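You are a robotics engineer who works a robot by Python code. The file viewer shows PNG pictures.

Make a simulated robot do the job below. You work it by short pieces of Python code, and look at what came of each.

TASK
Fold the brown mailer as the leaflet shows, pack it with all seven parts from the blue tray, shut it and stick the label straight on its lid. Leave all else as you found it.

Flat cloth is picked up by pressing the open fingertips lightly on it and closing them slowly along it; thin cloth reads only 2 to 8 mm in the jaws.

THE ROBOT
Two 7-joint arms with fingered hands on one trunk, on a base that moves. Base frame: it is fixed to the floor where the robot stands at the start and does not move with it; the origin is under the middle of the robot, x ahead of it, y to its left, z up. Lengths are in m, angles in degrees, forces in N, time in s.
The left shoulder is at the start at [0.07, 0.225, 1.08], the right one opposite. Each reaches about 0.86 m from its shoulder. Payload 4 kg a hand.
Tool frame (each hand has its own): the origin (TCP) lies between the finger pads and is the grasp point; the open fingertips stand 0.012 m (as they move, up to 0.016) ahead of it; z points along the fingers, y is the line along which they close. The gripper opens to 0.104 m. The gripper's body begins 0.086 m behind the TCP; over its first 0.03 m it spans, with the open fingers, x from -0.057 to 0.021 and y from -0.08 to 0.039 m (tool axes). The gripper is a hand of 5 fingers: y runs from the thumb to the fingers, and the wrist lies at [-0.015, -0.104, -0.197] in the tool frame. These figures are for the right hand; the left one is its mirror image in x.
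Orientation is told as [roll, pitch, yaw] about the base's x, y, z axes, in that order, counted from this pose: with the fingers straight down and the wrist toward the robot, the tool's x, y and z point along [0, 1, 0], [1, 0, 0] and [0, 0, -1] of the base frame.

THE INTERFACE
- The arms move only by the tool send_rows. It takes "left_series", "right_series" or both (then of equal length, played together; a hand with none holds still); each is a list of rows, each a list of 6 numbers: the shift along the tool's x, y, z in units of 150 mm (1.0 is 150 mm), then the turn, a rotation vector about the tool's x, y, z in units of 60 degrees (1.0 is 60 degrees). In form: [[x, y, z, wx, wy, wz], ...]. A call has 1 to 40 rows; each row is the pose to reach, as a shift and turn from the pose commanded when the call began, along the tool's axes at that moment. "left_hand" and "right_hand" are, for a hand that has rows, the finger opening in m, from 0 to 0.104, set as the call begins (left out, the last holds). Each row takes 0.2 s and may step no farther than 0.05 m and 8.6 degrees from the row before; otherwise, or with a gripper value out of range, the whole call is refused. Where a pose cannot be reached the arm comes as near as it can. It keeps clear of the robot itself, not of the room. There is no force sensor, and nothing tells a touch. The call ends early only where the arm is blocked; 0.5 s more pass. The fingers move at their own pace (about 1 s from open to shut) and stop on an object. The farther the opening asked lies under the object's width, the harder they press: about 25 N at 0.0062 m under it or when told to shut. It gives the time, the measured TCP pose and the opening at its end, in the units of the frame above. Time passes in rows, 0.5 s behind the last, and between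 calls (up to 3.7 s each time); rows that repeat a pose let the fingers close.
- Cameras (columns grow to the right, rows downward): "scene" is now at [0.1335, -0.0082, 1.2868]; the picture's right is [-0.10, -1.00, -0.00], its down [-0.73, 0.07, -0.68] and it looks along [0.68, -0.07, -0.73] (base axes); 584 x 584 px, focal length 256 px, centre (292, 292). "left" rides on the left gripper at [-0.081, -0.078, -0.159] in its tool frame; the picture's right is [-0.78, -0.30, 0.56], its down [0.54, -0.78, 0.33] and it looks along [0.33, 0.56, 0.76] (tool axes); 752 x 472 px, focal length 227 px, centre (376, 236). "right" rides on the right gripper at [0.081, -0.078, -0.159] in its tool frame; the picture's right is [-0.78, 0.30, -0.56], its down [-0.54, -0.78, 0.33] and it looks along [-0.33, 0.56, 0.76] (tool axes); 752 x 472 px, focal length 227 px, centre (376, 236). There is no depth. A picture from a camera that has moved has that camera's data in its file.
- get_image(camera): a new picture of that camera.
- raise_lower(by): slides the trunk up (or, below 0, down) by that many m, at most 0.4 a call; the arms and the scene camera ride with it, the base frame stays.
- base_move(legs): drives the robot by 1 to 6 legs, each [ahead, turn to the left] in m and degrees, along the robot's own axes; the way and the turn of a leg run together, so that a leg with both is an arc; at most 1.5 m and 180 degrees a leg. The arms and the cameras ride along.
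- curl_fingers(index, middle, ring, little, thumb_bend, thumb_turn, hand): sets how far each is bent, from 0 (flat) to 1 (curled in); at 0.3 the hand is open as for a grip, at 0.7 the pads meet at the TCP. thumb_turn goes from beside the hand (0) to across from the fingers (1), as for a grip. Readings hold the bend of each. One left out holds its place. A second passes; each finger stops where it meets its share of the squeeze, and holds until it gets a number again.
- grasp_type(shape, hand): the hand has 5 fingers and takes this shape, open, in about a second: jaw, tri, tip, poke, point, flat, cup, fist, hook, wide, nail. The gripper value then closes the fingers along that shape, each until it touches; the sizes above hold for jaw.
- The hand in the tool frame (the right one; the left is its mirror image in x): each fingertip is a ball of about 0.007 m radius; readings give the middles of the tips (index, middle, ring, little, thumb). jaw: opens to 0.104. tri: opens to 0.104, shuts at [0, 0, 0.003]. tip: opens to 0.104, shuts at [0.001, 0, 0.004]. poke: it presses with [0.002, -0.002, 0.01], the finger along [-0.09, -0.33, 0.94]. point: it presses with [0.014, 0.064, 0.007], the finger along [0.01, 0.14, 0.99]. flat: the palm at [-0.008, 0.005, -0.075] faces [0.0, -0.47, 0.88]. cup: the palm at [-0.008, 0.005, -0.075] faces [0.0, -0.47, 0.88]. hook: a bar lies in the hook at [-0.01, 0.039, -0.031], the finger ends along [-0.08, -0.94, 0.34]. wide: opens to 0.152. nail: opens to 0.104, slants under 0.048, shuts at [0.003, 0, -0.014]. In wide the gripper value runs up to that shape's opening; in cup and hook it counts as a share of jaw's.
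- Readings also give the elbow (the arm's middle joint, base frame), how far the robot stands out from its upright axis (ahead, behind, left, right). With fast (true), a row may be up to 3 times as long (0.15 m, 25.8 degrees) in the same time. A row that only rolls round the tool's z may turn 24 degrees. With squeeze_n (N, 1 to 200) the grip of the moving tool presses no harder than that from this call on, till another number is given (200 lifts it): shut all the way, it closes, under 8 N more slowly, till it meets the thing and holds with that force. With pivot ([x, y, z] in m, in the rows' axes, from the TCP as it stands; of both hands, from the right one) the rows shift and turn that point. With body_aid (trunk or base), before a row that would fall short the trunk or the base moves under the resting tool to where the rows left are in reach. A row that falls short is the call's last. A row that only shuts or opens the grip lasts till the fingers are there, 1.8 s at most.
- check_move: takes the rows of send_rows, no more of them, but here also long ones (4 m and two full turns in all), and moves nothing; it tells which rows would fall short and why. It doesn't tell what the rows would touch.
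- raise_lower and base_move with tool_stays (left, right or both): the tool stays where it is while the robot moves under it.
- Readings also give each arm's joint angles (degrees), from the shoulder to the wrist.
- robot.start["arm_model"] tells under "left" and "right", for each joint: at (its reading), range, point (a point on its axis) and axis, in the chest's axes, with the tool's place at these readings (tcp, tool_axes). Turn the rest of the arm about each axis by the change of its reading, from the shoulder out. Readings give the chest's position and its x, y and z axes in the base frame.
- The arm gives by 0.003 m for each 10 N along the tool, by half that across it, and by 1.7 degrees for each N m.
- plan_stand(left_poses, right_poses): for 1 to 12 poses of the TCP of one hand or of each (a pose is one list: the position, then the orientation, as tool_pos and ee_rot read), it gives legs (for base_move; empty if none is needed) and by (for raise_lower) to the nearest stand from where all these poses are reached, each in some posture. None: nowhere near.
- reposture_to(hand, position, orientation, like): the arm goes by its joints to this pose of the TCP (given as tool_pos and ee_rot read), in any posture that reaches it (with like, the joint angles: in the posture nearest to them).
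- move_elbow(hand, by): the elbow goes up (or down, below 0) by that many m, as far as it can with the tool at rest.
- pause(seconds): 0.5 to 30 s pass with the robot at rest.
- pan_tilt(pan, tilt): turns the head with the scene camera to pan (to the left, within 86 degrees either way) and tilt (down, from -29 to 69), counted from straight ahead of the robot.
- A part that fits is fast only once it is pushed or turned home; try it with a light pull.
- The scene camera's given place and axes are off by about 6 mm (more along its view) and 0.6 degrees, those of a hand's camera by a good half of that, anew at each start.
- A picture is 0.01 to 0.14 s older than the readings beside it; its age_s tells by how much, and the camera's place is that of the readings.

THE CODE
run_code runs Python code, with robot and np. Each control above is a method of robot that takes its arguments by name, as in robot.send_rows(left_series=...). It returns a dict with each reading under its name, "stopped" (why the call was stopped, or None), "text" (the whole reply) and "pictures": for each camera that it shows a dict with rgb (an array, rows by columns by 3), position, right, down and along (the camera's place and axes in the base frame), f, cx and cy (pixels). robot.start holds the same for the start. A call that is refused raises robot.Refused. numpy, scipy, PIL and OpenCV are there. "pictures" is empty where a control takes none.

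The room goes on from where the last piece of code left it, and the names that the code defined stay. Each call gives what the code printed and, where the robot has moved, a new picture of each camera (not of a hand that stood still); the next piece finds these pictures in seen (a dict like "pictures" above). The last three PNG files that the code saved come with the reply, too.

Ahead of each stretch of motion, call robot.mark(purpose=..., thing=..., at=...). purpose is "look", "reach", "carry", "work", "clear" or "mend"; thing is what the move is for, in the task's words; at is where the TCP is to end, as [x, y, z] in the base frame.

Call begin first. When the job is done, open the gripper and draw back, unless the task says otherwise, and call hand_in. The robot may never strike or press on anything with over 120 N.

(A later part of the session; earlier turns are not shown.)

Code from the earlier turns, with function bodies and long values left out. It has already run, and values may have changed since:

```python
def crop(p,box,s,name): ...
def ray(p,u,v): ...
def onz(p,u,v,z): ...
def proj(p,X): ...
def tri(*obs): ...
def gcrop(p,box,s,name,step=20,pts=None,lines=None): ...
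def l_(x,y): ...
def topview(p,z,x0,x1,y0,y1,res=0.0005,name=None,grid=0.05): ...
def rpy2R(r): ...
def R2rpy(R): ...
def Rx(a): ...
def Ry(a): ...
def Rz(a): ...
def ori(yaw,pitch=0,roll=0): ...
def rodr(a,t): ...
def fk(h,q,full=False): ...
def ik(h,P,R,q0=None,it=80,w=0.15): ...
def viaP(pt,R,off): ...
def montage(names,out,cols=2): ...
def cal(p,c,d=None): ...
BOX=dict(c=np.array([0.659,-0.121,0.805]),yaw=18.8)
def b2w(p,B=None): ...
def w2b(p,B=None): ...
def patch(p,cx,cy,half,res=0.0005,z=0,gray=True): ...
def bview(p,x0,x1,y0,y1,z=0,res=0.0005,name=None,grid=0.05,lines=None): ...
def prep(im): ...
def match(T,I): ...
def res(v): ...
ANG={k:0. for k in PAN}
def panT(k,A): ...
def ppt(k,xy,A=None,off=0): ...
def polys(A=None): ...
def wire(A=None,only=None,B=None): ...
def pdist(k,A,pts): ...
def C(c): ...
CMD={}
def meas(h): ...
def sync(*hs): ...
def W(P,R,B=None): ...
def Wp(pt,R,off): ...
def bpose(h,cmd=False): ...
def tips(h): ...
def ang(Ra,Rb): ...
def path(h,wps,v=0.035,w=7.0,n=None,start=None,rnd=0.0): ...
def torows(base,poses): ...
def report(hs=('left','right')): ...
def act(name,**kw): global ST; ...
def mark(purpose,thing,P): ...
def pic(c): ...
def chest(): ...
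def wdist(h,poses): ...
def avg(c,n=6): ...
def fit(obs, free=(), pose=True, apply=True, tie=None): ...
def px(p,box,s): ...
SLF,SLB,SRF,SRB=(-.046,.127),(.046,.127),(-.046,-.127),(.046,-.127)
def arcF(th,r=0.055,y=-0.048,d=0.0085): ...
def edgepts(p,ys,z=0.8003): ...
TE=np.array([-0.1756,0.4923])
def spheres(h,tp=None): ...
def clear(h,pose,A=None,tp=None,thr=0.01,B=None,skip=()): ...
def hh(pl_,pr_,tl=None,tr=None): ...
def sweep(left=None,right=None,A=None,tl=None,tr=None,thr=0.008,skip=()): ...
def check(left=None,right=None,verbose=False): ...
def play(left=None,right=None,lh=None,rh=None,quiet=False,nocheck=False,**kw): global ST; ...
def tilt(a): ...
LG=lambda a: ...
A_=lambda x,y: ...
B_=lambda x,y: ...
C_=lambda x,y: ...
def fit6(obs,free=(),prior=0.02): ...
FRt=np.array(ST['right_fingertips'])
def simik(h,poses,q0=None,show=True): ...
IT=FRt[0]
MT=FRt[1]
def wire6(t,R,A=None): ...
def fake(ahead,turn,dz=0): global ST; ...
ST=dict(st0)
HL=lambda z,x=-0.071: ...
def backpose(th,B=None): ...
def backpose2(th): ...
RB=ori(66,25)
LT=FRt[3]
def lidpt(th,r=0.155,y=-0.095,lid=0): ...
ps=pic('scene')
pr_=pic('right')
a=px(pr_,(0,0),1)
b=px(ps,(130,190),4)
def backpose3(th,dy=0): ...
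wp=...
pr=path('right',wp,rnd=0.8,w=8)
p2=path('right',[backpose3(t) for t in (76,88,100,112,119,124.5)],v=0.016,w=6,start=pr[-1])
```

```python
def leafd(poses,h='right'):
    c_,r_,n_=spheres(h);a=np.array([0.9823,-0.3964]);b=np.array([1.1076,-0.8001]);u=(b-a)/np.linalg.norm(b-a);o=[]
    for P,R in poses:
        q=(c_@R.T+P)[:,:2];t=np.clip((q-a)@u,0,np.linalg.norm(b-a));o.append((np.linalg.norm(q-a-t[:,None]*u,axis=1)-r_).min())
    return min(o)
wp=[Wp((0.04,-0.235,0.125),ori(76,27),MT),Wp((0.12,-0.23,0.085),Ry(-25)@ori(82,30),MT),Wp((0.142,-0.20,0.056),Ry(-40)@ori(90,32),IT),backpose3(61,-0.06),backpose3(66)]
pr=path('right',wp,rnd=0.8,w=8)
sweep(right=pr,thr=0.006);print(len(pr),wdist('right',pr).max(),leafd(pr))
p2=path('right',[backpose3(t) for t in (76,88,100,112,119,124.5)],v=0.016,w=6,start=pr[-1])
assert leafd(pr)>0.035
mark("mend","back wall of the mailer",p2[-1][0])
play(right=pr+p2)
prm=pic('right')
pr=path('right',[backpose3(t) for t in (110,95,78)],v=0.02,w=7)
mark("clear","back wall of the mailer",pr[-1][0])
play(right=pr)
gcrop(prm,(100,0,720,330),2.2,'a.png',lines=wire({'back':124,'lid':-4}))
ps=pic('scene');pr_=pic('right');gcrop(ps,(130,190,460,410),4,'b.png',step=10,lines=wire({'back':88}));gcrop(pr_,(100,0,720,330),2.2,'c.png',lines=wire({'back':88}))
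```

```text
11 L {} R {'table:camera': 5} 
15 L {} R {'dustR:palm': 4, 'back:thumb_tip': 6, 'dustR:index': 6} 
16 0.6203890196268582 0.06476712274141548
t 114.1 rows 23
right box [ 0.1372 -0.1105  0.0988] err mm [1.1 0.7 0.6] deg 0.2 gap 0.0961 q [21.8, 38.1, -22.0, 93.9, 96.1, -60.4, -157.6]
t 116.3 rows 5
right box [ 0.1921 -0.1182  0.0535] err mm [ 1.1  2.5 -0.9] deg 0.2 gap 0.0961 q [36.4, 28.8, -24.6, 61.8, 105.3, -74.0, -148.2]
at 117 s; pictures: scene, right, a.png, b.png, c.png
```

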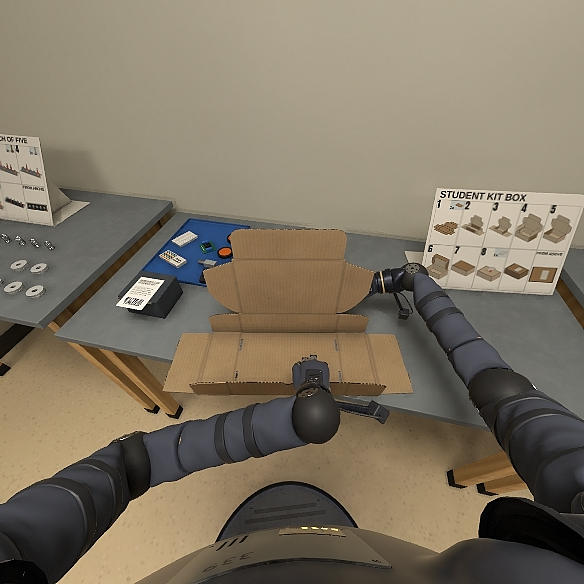

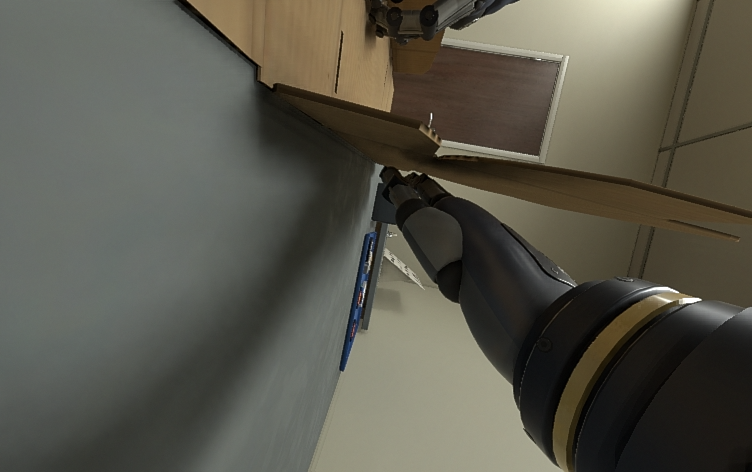

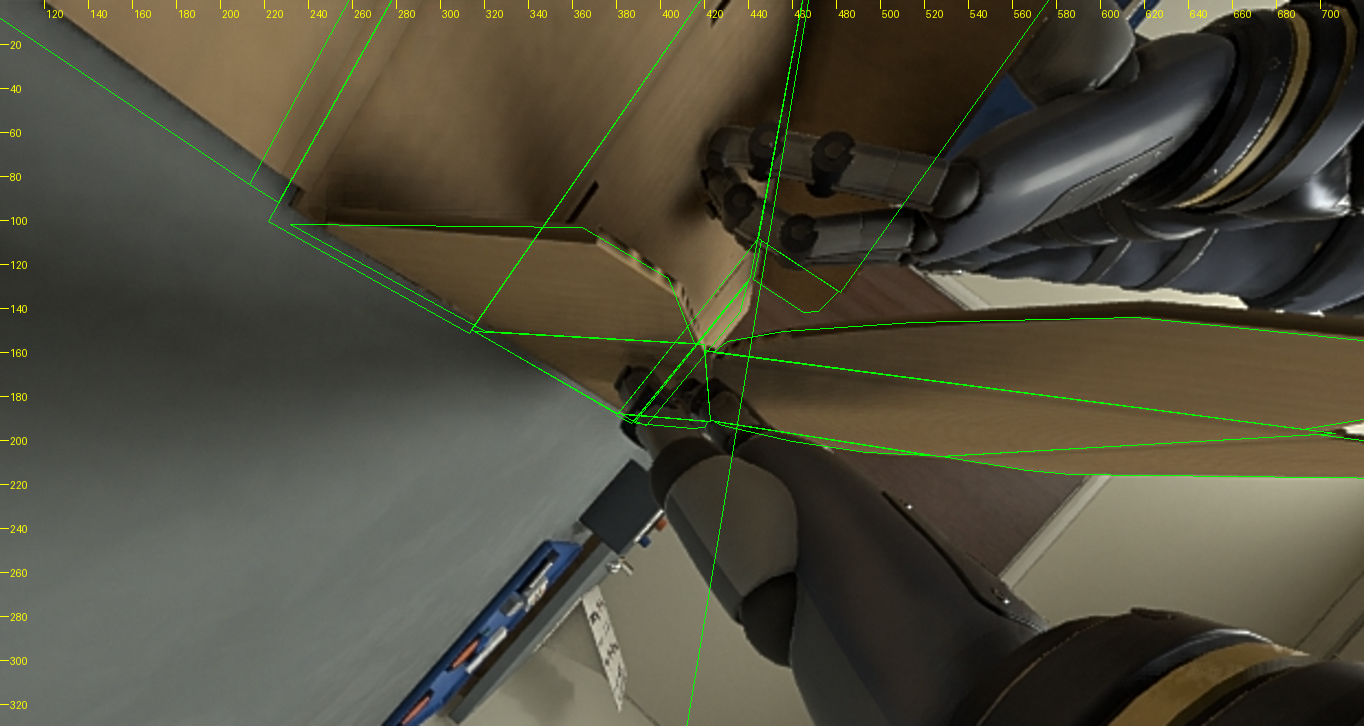

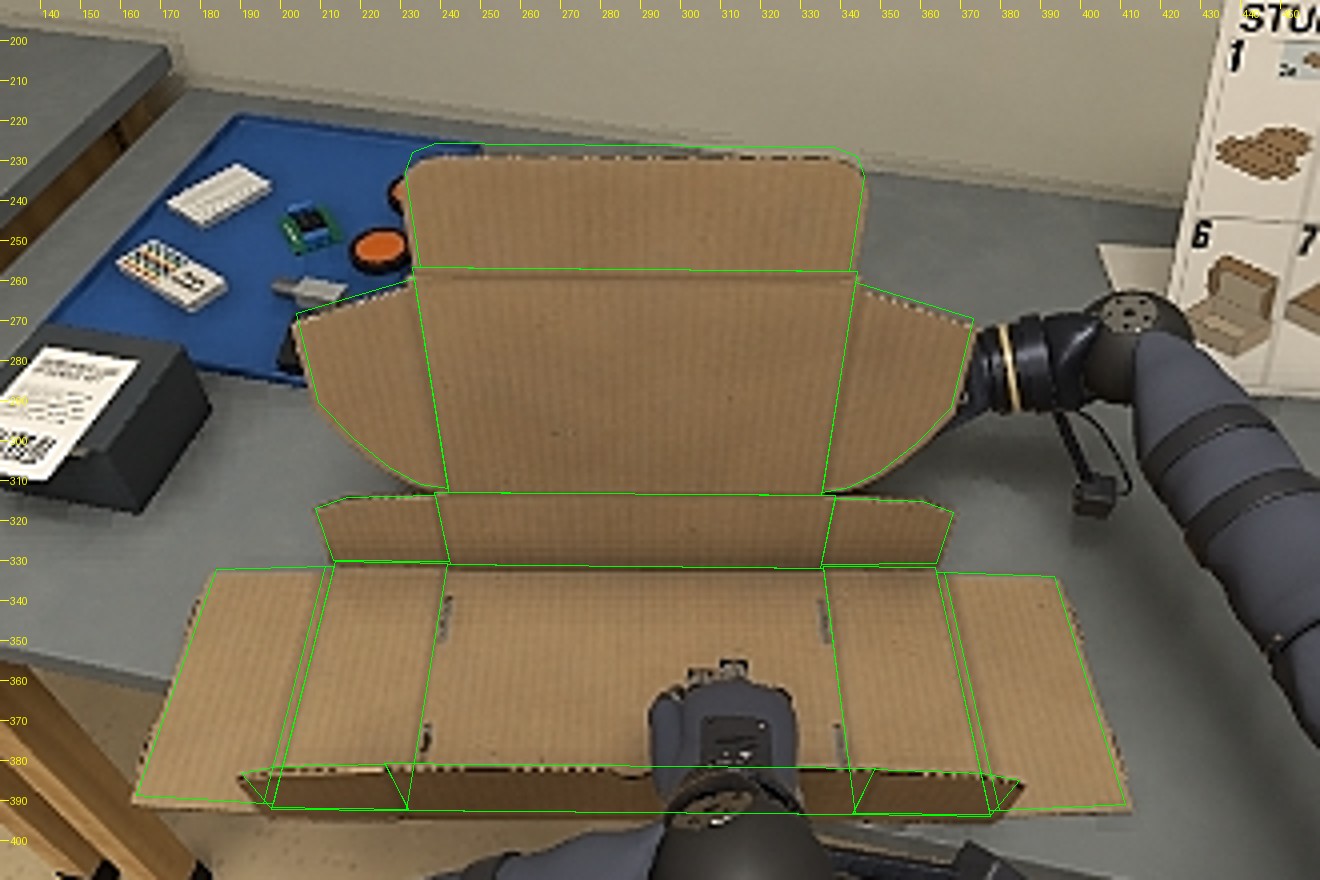

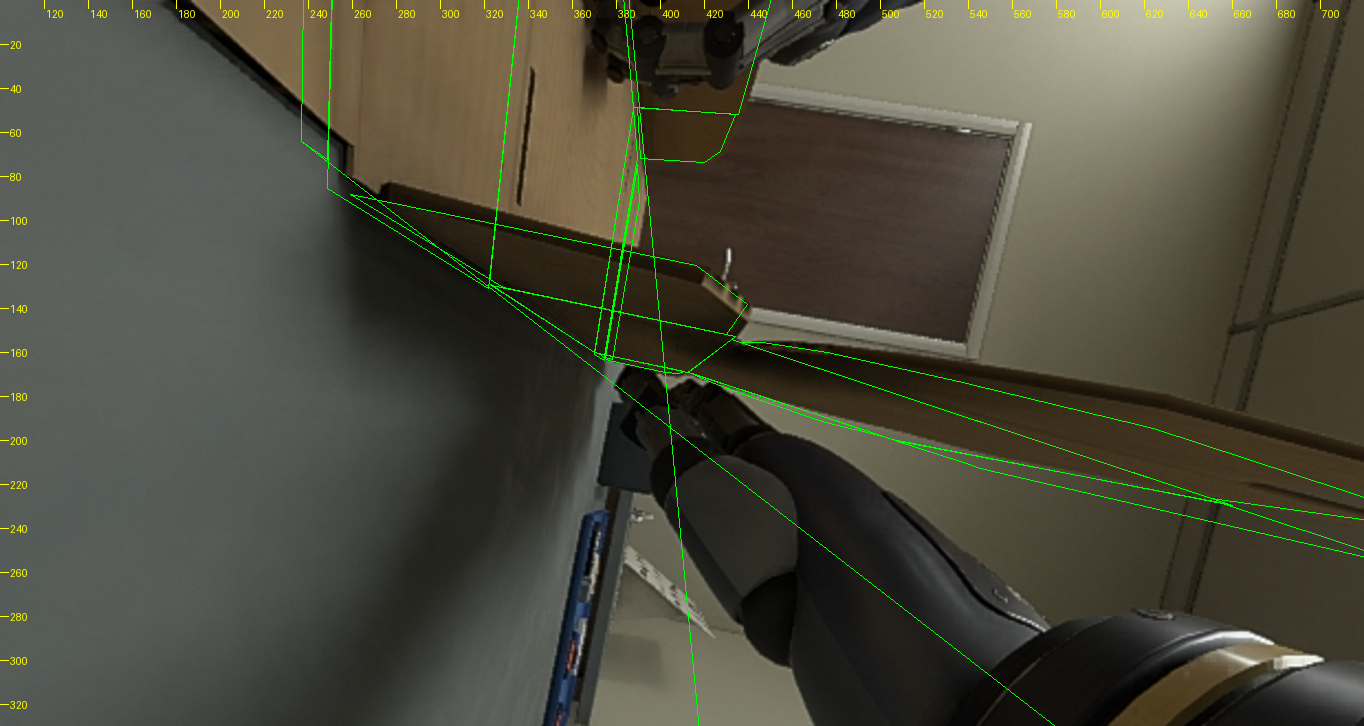

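```python
ANG.update(back=87,lid=-3,dustR=0,earBR=0,front=88);BOX['c']=b2w([-0.002,0,0])
P0_,R0_=bpose('left',True)
HLc=lambda z:W((0.0,0.045,z),ori(-70,0))
pl=path('left',[W(P0_+[0,0,0.05],R0_),W(P0_+[0,0.01,0.1],ori(-12,0)),W((-0.02,0.035,0.115),ori(-62,0)),HLc(0.07),HLc(0.02),HLc(0.008)+(0.006,)],v=0.03,rnd=0.8)
P1_,R1_=bpose('right',True)
pr=path('right',[W(P1_+[0.005,-0.09,0.012],R1_),Wp((0.135,-0.225,0.095),Ry(-25)@ori(92,33),MT),Wp((0.13,-0.22,0.125),ori(92,30),MT)],v=0.025,rnd=0.8)
JL8=np.array([[-0.006,0.047,0.003],[0.011,0.047,0.004],[0.027,0.048,0],[0.043,0.046,-0.014],[0,-0.048,0.003]])
sweep(pl,pr,tl=JL8,thr=0.005);print(wdist('left',pl).min(),wdist('right',pr).max(),leafd(pr))
mark("reach","floor of the mailer",pl[-1][0])
play(pl,pr,lh=0.08)
r=act('grasp_type',shape='point',hand='right');print(r['right_fingertips'],r['right_bend'],tips('left'))
```

```text
14 L {'floor:middle_tip': 0, 'floor:thumb_tip': 1, 'floor:index_tip': 1, 'table:thumb_tip': 3, 'table:middle_tip': 3, 'floor:ring_tip': 4, 'table:index_tip': 4} R {} 
15 L {'floor:middle_tip': -5, 'floor:thumb_tip': -5, 'floor:index_tip': -4, 'table:middle_tip': -3, 'table:thumb_tip': -2, 'table:index_tip': -2, 'floor:ring_tip': -1, 'table:ring_tip': 1, 'floor:index': 3, 'floor:middle': 3} R {} 
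0.32995594337590145 0.6202033619060772 0.07556229277771409
t 121.1 rows 16
left box [0.001  0.0442 0.0134] err mm [ 1.  -0.8  5.4] deg 0.7 gap 0.0785 q [39.8, 28.5, -59.1, 102.0, 59.7, -63.3, -19.8]
right box [ 0.1236 -0.3011  0.054 ] err mm [ 1.5  1.5 -1.1] deg 0.2 gap 0.0961 q [44.2, 41.9, -27.9, 41.1, 114.4, -97.9, -102.5]
[[0.0137, 0.0666, -0.0023], [-0.0093, -0.0077, -0.0537], [-0.0243, -0.0098, -0.0596], [-0.0358, -0.0105, -0.0609], [0.0187, 0.0322, -0.0272]] [0.26, 0.98, 0.98, 0.96, 0.97, 0.59] [[ 0.0123 -0.0008  0.012 ]
 [ 0.0284  0.0065  0.0112]
 [ 0.0442  0.0092  0.0146]
 [ 0.0582  0.015   0.0314]
 [-0.0148  0.0913  0.0118]]
at 122 s; pictures: scene, right, left
```

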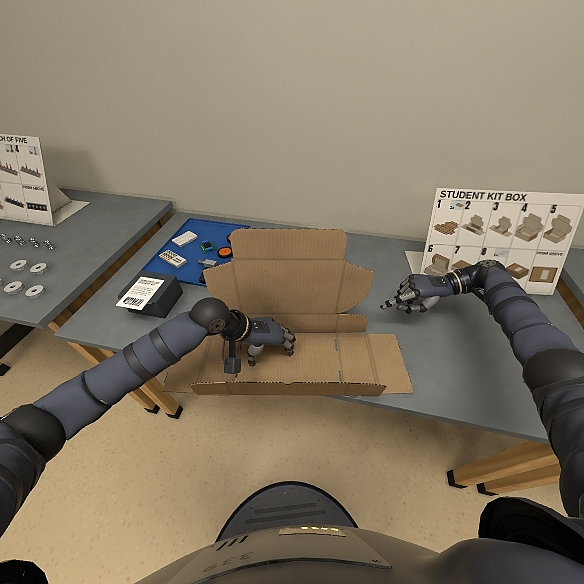

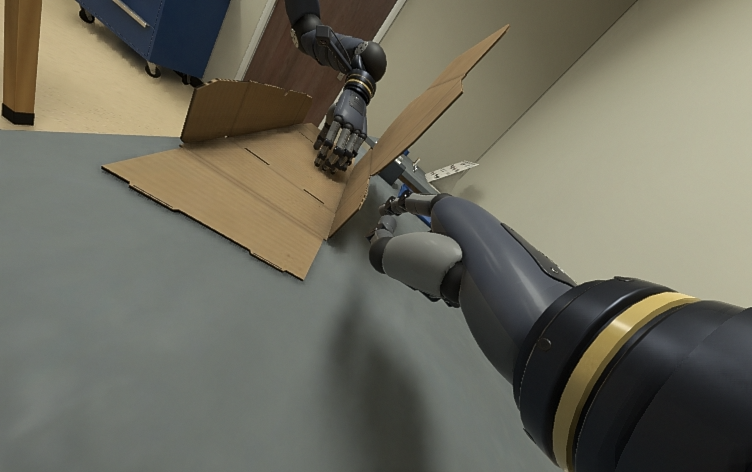

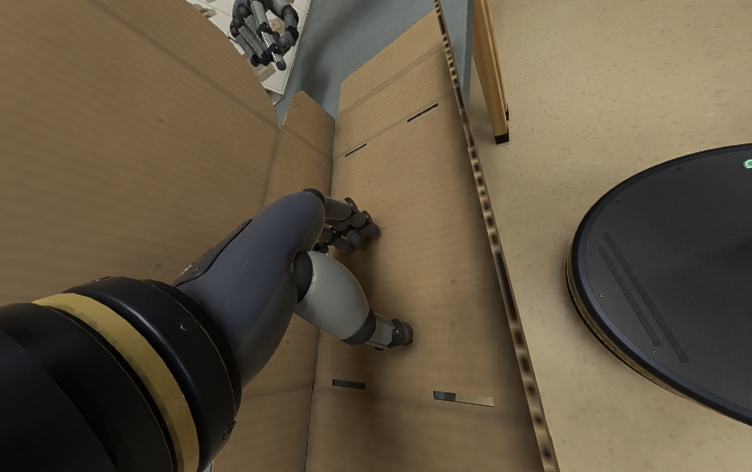

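```python
def carry_base(legs):
    c0,A0=chest();r=act('base_move',legs=legs);c1,A1=chest()
    dh=np.degrees(np.arctan2(A1[1,0],A1[0,0])-np.arctan2(A0[1,0],A0[0,0]));D=Rz(dh)
    T=lambda P:np.r_[(D@(P-c0)+c1)[:2],P[2]]
    for h in CMD:CMD[h]=(T(CMD[h][0]),D@CMD[h][1])
    print(r['robot x, y, heading']);return T,dh
mark("carry","brown mailer",[0.585,-0.15,0.81])
T,dh=carry_base([[-0.012,-11.7]]);BOX.update(c=T(BOX['c']),yaw=BOX['yaw']+dh);report()
pl_=pic('left');ps=pic('scene');pr_=pic('right')
gcrop(pl_,(200,0,620,472),2.2,'a.png',lines=wire());gcrop(ps,(130,190,460,410),4,'b.png',step=10,lines=wire())
```

```text
[0.1467, -0.2824, 15.8]
left box [0.0003 0.0443 0.0141] err mm [ 0.3 -0.7  6.1] deg 0.8 gap 0.0807 q [39.7, 28.6, -58.9, 101.9, 60.4, -63.1, -20.3]
right box [ 0.123  -0.3012  0.0528] err mm [ 0.9  1.4 -2.3] deg 0.1 gap 0.0961 q [44.2, 41.8, -27.8, 40.9, 114.3, -98.0, -102.6]
at 124 s; pictures: scene, right, left, a.png, b.png
```

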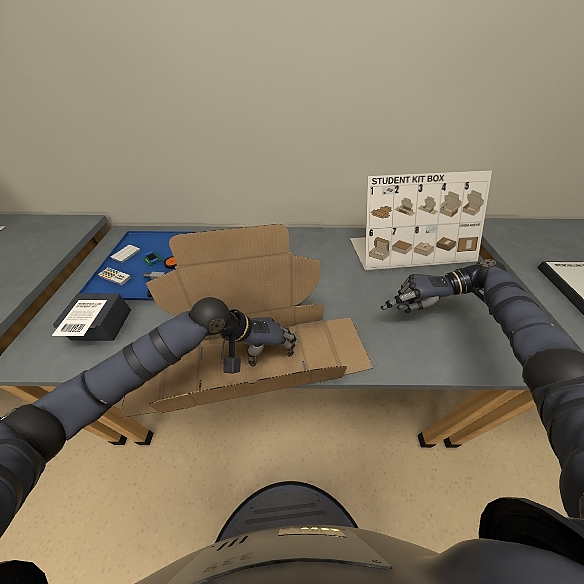

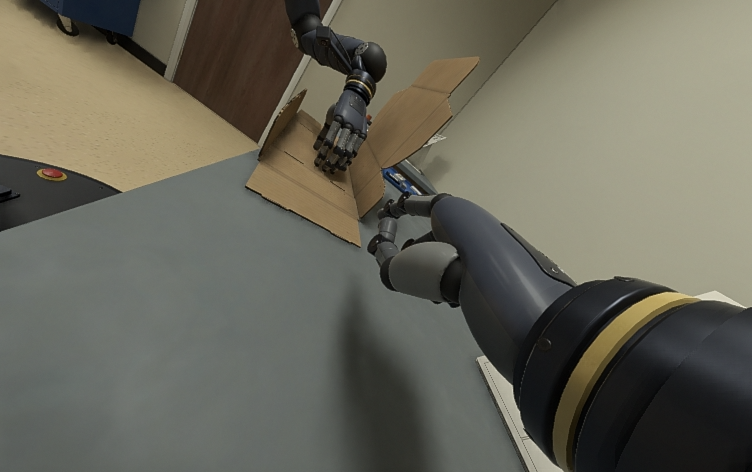

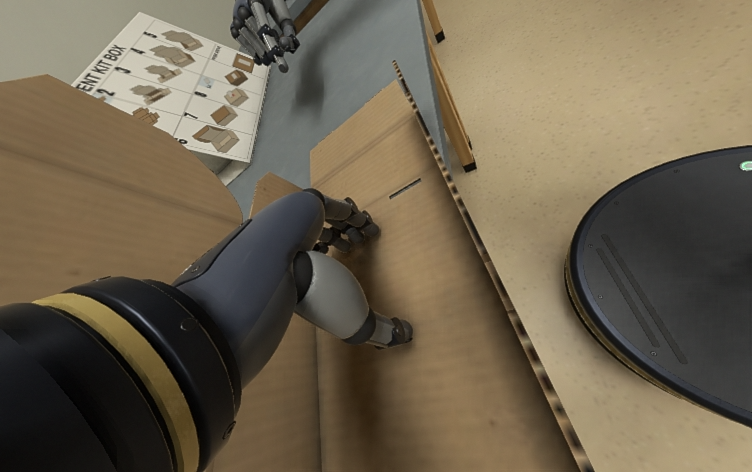

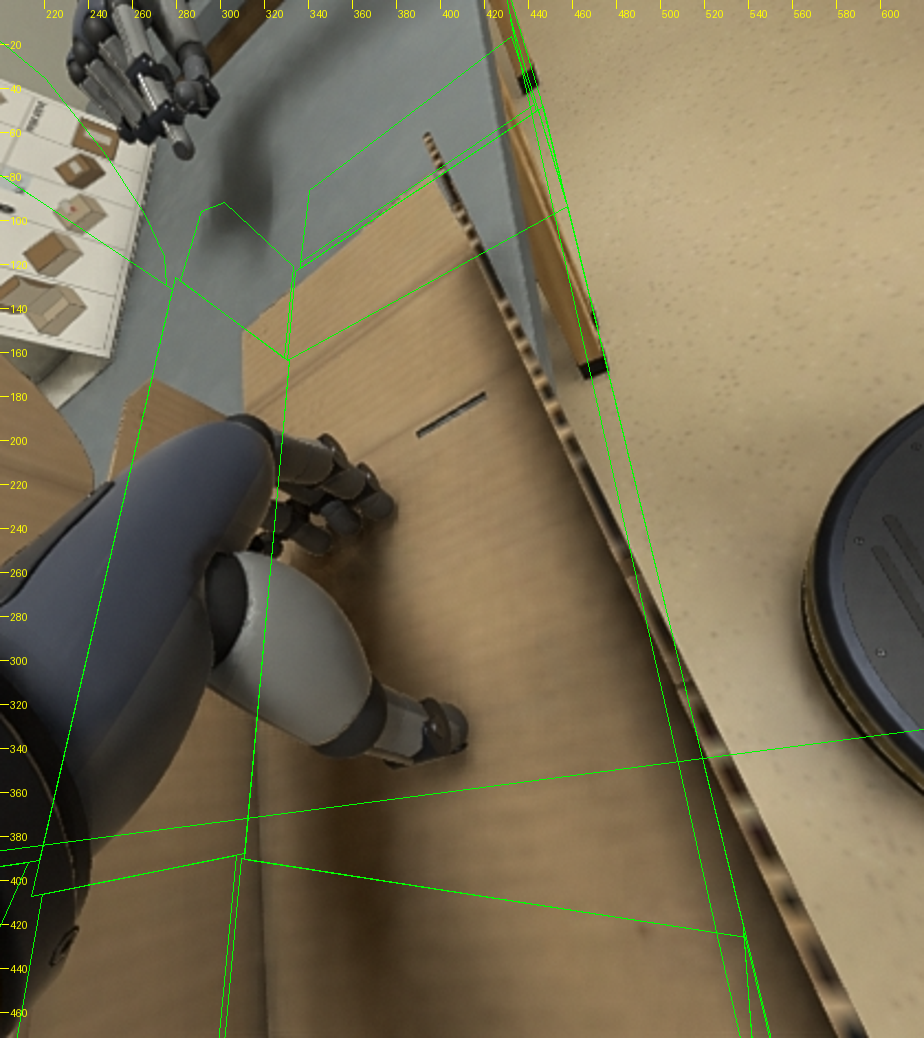

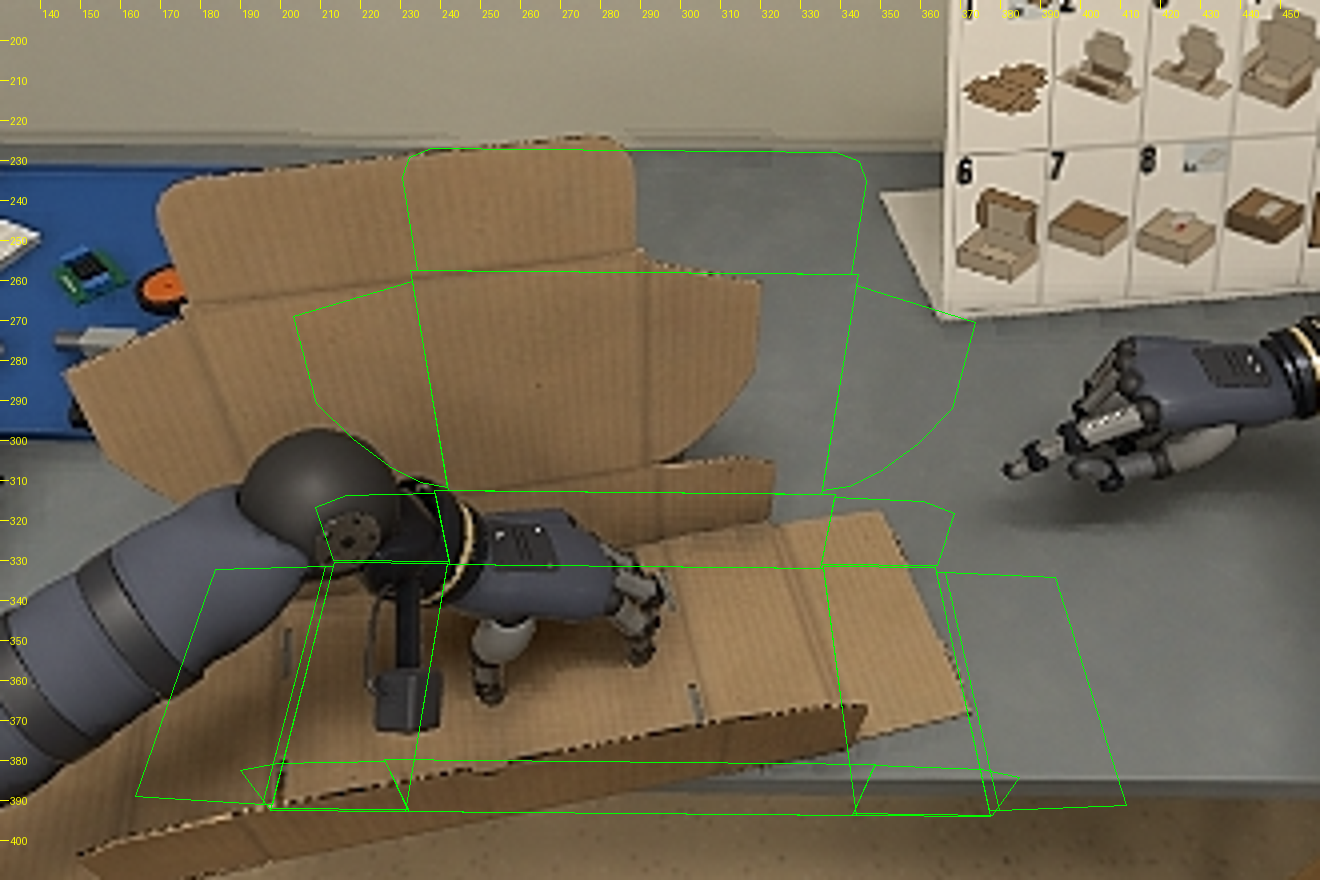

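```python
BOX.update(c=np.array([0.573,-0.101,0.8003]),yaw=21.7)
a=px(pl_,(200,0),2.2);b=px(ps,(130,190),4)
fit([a(452,414,'floor',SRF),b(286,653,'floor',SLB),b(882,511,'innerR',(.081,-.294)),b(973,713,'innerR',(-.079,-.294)),b(66,374,'dustL',(.303,.191)),b(761,283,'dustR',(.303,-.191)),b(640,250,'lid',(.334,-.12)),b(182,305,'lid',(.334,.12)),b(773,463,'earBR',(.147,-.211)),b(866,706,'earFR',(-.146,-.211)),b(77,855,'earFL',(-.146,.211)),a(427,134,'earFR',(-.146,-.211)),a(242,335,'innerR',(.081,-.294))],['back','lid','front'])
print(ST['right_fingertips'],ST['right_bend'],tips('left'),tips('right'))
def edgeX(Y):
    a,b=w2b([[np.polyval(TE,y),y,0.8] for y in (-0.5,0.3)]);return a[0]+(b[0]-a[0])*(Y-a[1])/(b[1]-a[1])
print([round(edgeX(y),3) for y in (-0.29,-0.19,0,0.19,0.29)])
gcrop(pr_,(330,150,500,320),6,'a.png',pts=b2w(tips('right')))
```

```text
c [ 0.5711 -0.1046  0.8003] yaw 22.0 {'back': 83.4, 'lid': 2.4, 'front': 86.7} res [ 0.6  1.5  0.9  0.5 -0.3  0.2 -0.7 -0.6  0.3 -0.6  0.3 -0.5  0.5  0.3  1.7  0.6  0.5  0.1  0.2  0.1  1.4  1.   0.3  1.4  0.6  0.3]
[[0.0136, 0.063, 0.0009], [-0.0102, -0.0065, -0.0575], [-0.0251, -0.0101, -0.0633], [-0.0377, -0.0103, -0.0672], [0.0177, 0.0312, -0.0266]] [0.29, 1.0, 1.0, 1.0, 0.99, 0.87] [[-0.0055 -0.094   0.0113]
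 [ 0.0117 -0.0947  0.0105]
 [ 0.0279 -0.091   0.0137]
 [ 0.0429 -0.0882  0.0304]
 [-0.0124 -0.0001  0.0106]] [[ 0.0385 -0.3535  0.0834]
 [ 0.0464 -0.4456  0.0994]
 [ 0.06   -0.4541  0.1026]
 [ 0.0721 -0.4584  0.1059]
 [ 0.0273 -0.3934  0.0914]]
[np.float64(-0.123), np.float64(-0.101), np.float64(-0.061), np.float64(-0.02), np.float64(0.001)]
at 124 s; pictures: a.png
```

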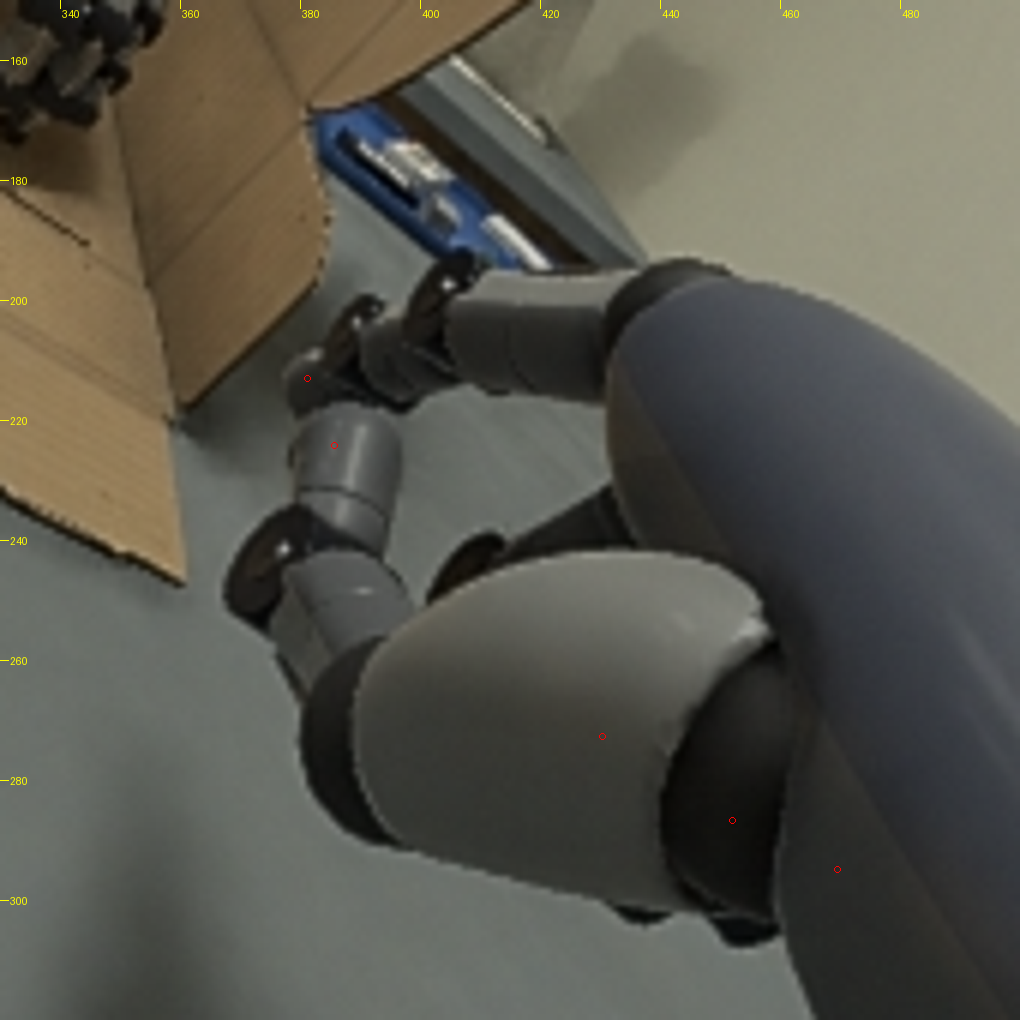

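```python
ANG.update(back=86,lid=-1.5,front=87)
PT=np.array([0.0136,0.063,0.001])
P0_,R0_=bpose('left',True)
pl=path('left',[W(P0_+[0,0,0.02],R0_),W((-0.02,0.05,0.03),ori(-77,0))],v=0.02,rnd=0.5)
pr=path('right',[Wp((0.112,-0.25,0.05),ori(90,30),PT),Wp((0.11,-0.175,0.04),ori(90,30),PT)],v=0.025,rnd=0.7)
sweep(pl,pr,thr=0.006)
p2=path('right',[Wp((0.04,-0.175,0.04),ori(86,30),PT)],v=0.012,start=pr[-1])
mark("carry","brown mailer",p2[-1][0])
play(pl,pr+p2)
pl_=pic('left');ps=pic('scene');pr_=pic('right')
gcrop(pl_,(200,0,620,472),2.2,'a.png');gcrop(ps,(110,200,440,430),4,'b.png',step=10,lines=wire())
```

```text
CHECK ['right hand would fall short: row 4, 5, 6, 7, 8, 9 (row 4: the arm is stretched; short by 0.011 m and 1.0 degrees; another posture of the arm reaches the last pose; with body_aid the robot looks for a place from which the rows are in reach)']
Traceback (most recent call last):
  File "code66", line 10, in <module>
    play(pl,pr+p2)
    ~~~~^^^^^^^^^^
  File "code29", line 15, in play
    if not nocheck and not check(left,right): raise RuntimeError('not in reach')
                                              ^^^^^^^^^^^^^^^^^^^^^^^^^^^^^^^^^^
RuntimeError: not in reach
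at 124 s; pictures: scene
```

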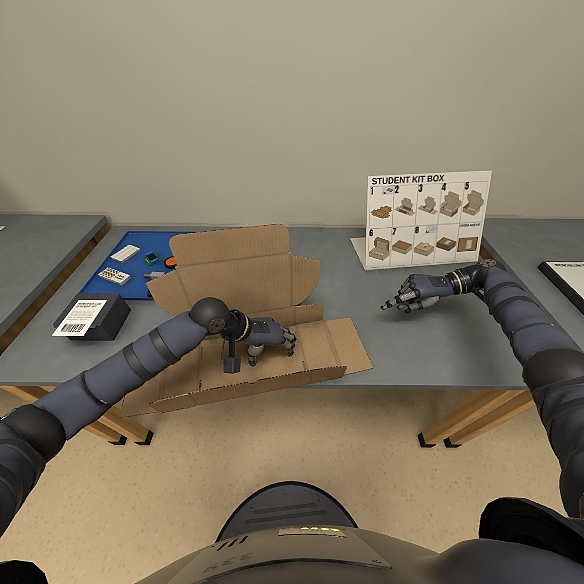

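```python
RE=ori(82,15)
pr=path('right',[Wp((0.108,-0.24,0.05),RE,PT),Wp((0.11,-0.18,0.04),RE,PT)],v=0.025,rnd=0.7)
sweep(pl,pr,thr=0.006);print(wdist('right',pr).max())
p2=path('right',[Wp((0.04,-0.18,0.04),ori(80,15),PT)],v=0.012,start=pr[-1])
mark("carry","brown mailer",p2[-1][0])
play(pl,pr+p2)
pl_=pic('left');ps=pic('scene');pr_=pic('right')
gcrop(pl_,(200,0,620,472),2.2,'a.png');gcrop(ps,(110,200,440,430),4,'b.png',step=10,lines=wire())
```

```text
7 L {} R {'earBR:thumb_tip': 3} 
0.6070592323181274
t 127.7 rows 15
left box [-0.0183  0.05    0.0355] err mm [ 1.7 -0.   5.5] deg 0.6 gap 0.0801 q [34.1, 45.4, -52.5, 114.2, 65.7, -61.1, -19.4]
right box [ 0.0429 -0.2405  0.0238] err mm [ 0.2  2.1 -0.9] deg 0.3 gap 0.0961 q [34.6, 38.6, -35.9, 79.1, 97.8, -73.0, -73.7]
at 128 s; pictures: scene, right, left, a.png, b.png
```

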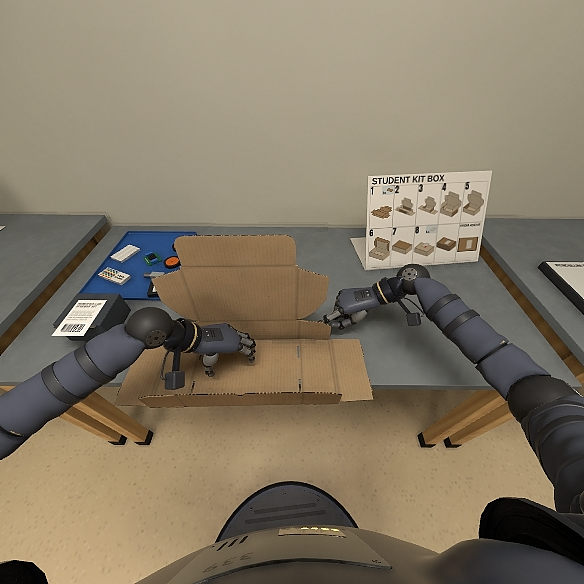

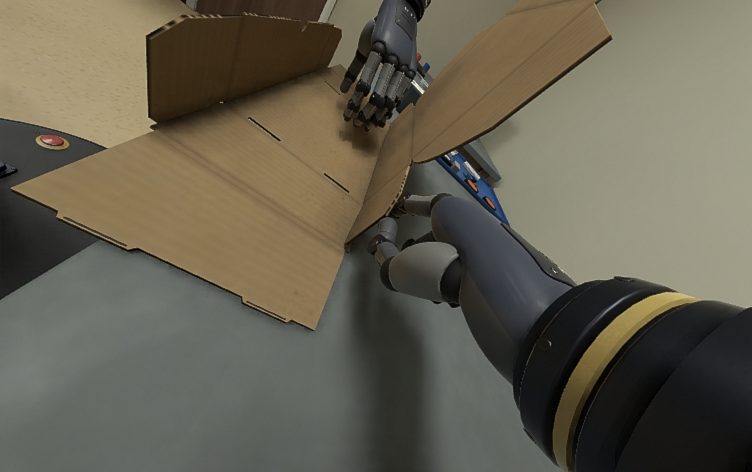

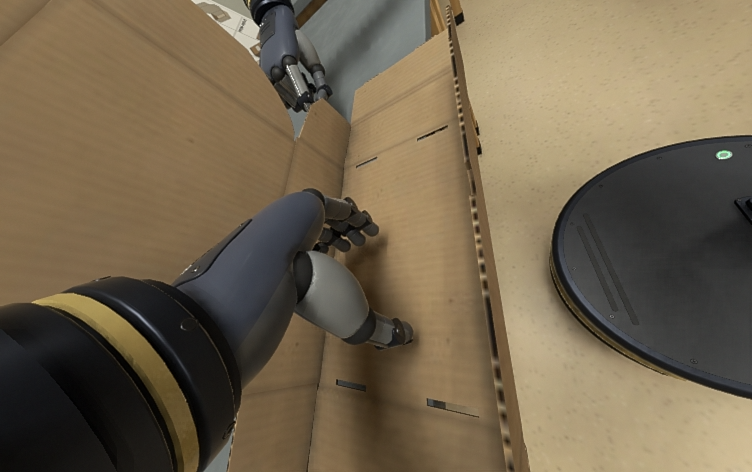

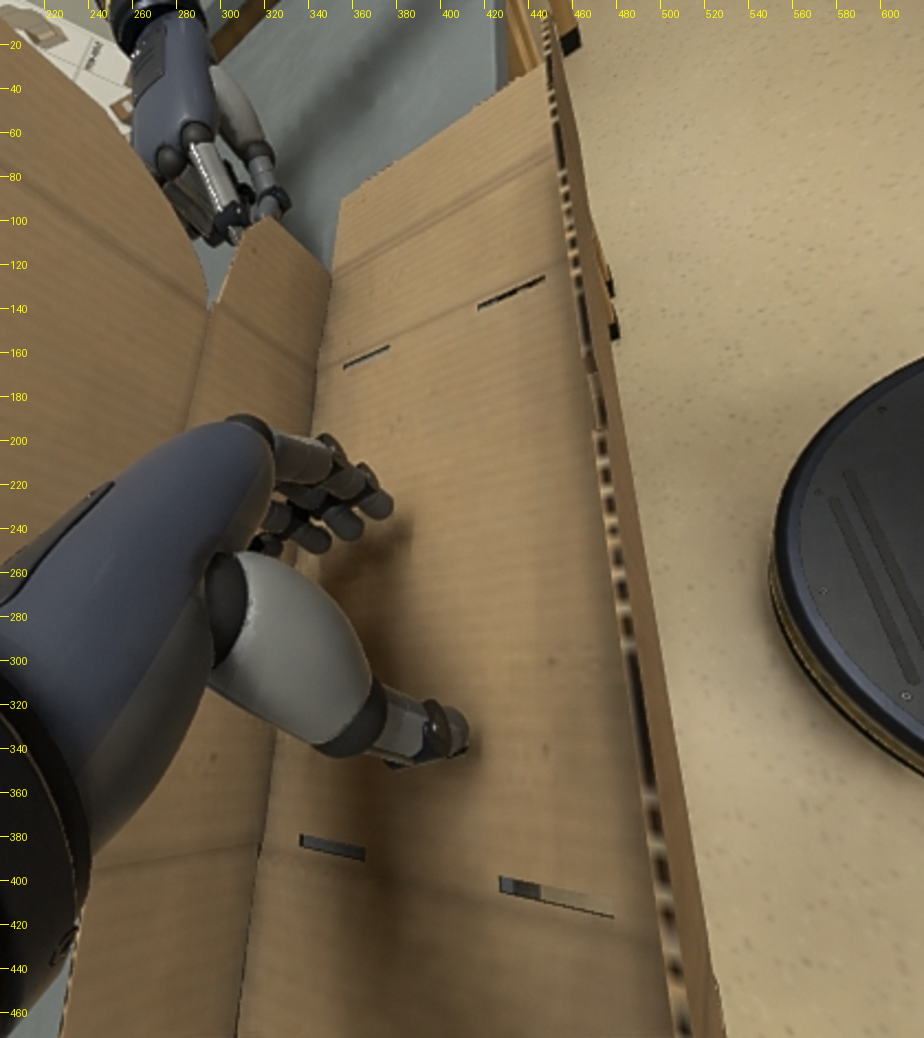

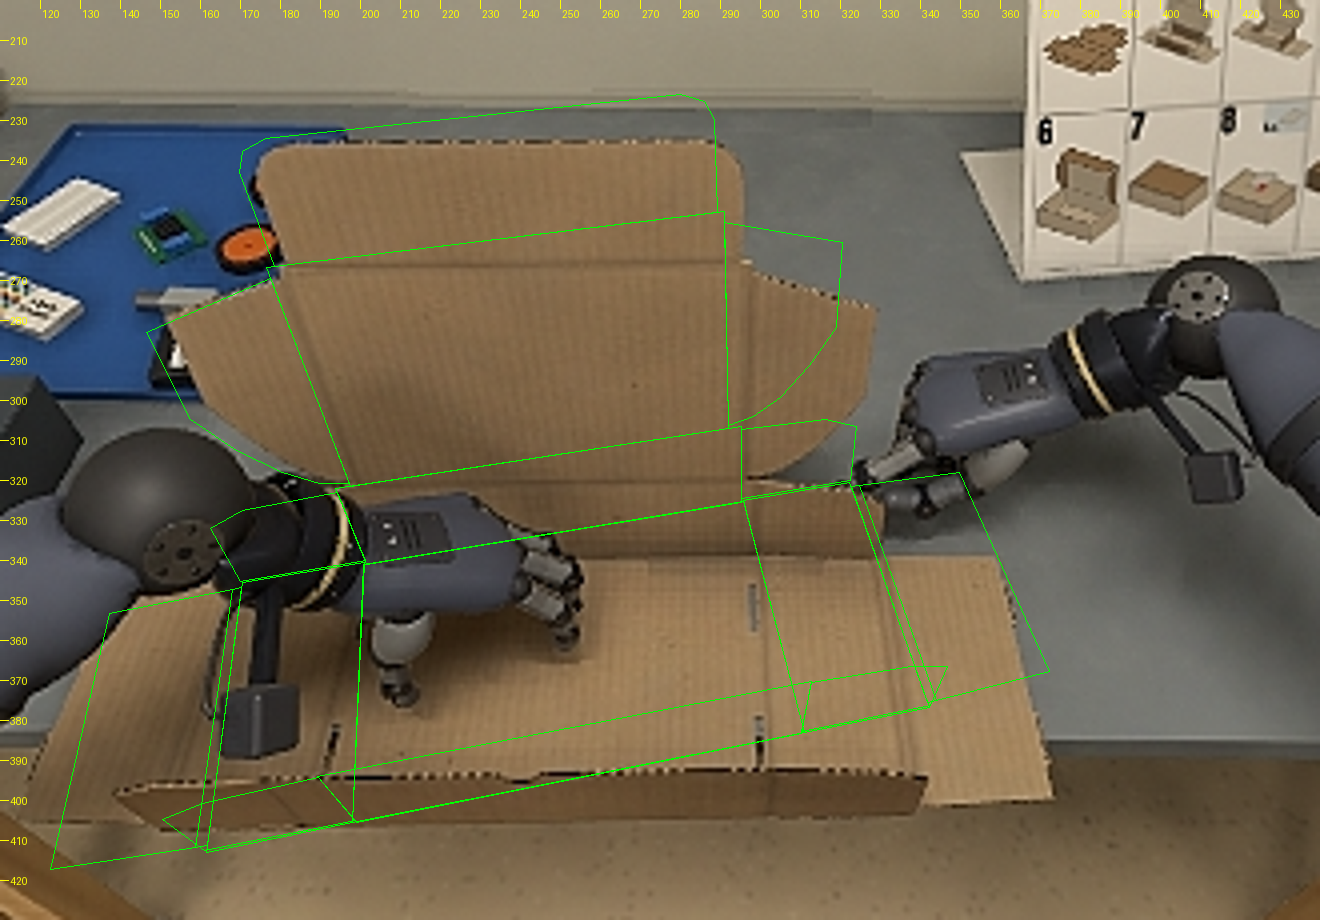

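```python
import re,ast
def truecmd(h,apply=True):
    rows=[[0,0,0,0,0,0]]
    t=robot.check_move(**{h+'_series':rows})['text']
    l=[x for x in t.split('\n') if x.startswith(h+' fingertips at the last')][0]
    Q=np.array(ast.literal_eval(l[l.index('[['):]));F=np.array(ST[h+'_fingertips'])
    P,R=CMD[h];d=(Q-(F@R.T+P));print(h,'true cmd - mine, mm',np.round(d.mean(0)*1000,1),'spread',np.round(d.std(0)*1000,1))
    if apply:CMD[h]=(P+d.mean(0),R)
truecmd('left',False);truecmd('right',False)
sync('left')
BOX['yaw']=12;BOX['c']=np.array([0.555,-0.11,0.8003]);ANG['earBR']=8
a=px(pl_,(200,0),2.2);b=px(ps,(110,200),4);c=px(pr_,(0,0),1)
fit([a(511,293,'floor',SRF),a(366,357,'floor',SRB),a(332,846,'floor',SLB),a(556,897,'floor',SLF),b(753,607,'floor',SRB),b(995,557,'innerR',(.081,-.294)),b(1054,798,'innerR',(-.079,-.294)),b(166,318,'dustL',(.303,.191)),b(878,309,'dustR',(.303,-.191)),b(750,261,'lid',(.334,-.12)),b(279,266,'lid',(.334,.12)),b(746,478,'lid',(.166,-.122)),b(927,777,'earFR',(-.146,-.211)),b(114,796,'earFL',(-.146,.211)),a(273,217,'earBR',(.147,-.211)),
  c(264,129,'floor',SRF),c(337,183.5,'floor',SRB),c(12,188,'innerR',(-.079,-.294)),c(314,330,'innerR',(.081,-.294)),c(147,37,'earFR',(-.146,-.211)),c(612,37,'dustR',(.303,-.191))],['back','lid','front','earBR'])
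print([round(edgeX(y),3) for y in (-0.29,-0.19,0,0.19,0.29)],tips('left'),tips('right'))
```

```text
left true cmd - mine, mm [ 0.1 -0.2  4.7] spread [0.3 0.1 0.8]
right true cmd - mine, mm [-0.5  0.7 -1.1] spread [0.4 0.4 0.3]
c [ 0.5468 -0.0999  0.8003] yaw 11.8 {'back': 94.0, 'lid': -13.6, 'front': 86.2, 'earBR': 2.4} res [-0.4  2.9 -0.1  2.6  0.1  3.5 -0.3  2.6 -0.   0.2 -0.2  0.2 -1.  -0.9  0.2  0.3 -0.8  0.2 -1.1  0.5  1.5  0.6 -0.1  3.8 -0.3  0.2  0.2  0.1 -0.  -0.1 -0.5
  0.5 -0.8 -0.1 -0.6  4.7 -0.7  1.5  0.6 -0.9  1.2 -0.1]
[np.float64(-0.046), np.float64(-0.043), np.float64(-0.036), np.float64(-0.03), np.float64(-0.027)] [[ 0.0089 -0.0092  0.0326]
 [ 0.0245 -0.0022  0.0319]
 [ 0.0403  0.0025  0.0349]
 [ 0.0541  0.009   0.0516]
 [-0.0223  0.0802  0.0322]] [[ 0.0943 -0.1778  0.0403]
 [ 0.1175 -0.26    0.0777]
 [ 0.1324 -0.2649  0.0824]
 [ 0.145  -0.2661  0.0862]
 [ 0.0896 -0.2156  0.0575]]
at 128 s; pictures: scene
```

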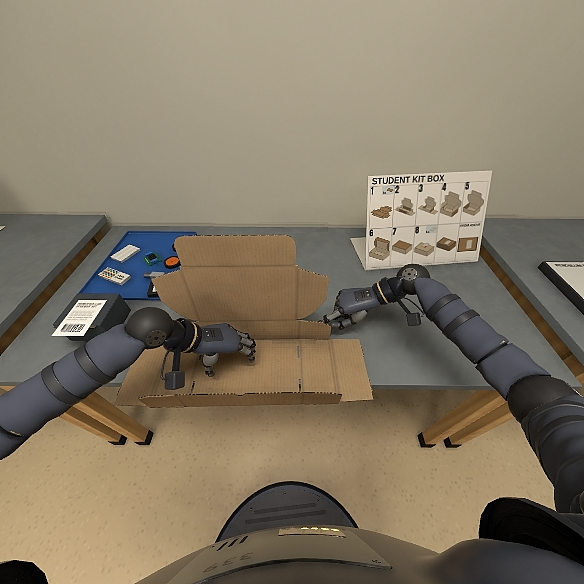

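```python
gcrop(pr_,(0,0,640,360),2.2,'a.png',lines=wire({'back':88,'lid':-4}))
gcrop(pl_,(200,0,620,472),2.2,'b.png',lines=wire({'back':88,'lid':-4}))
gcrop(ps,(110,200,440,430),4,'c.png',step=10,lines=wire({'back':88,'lid':-4}))
```

```text
at 128 s; pictures: a.png, b.png, c.png
```

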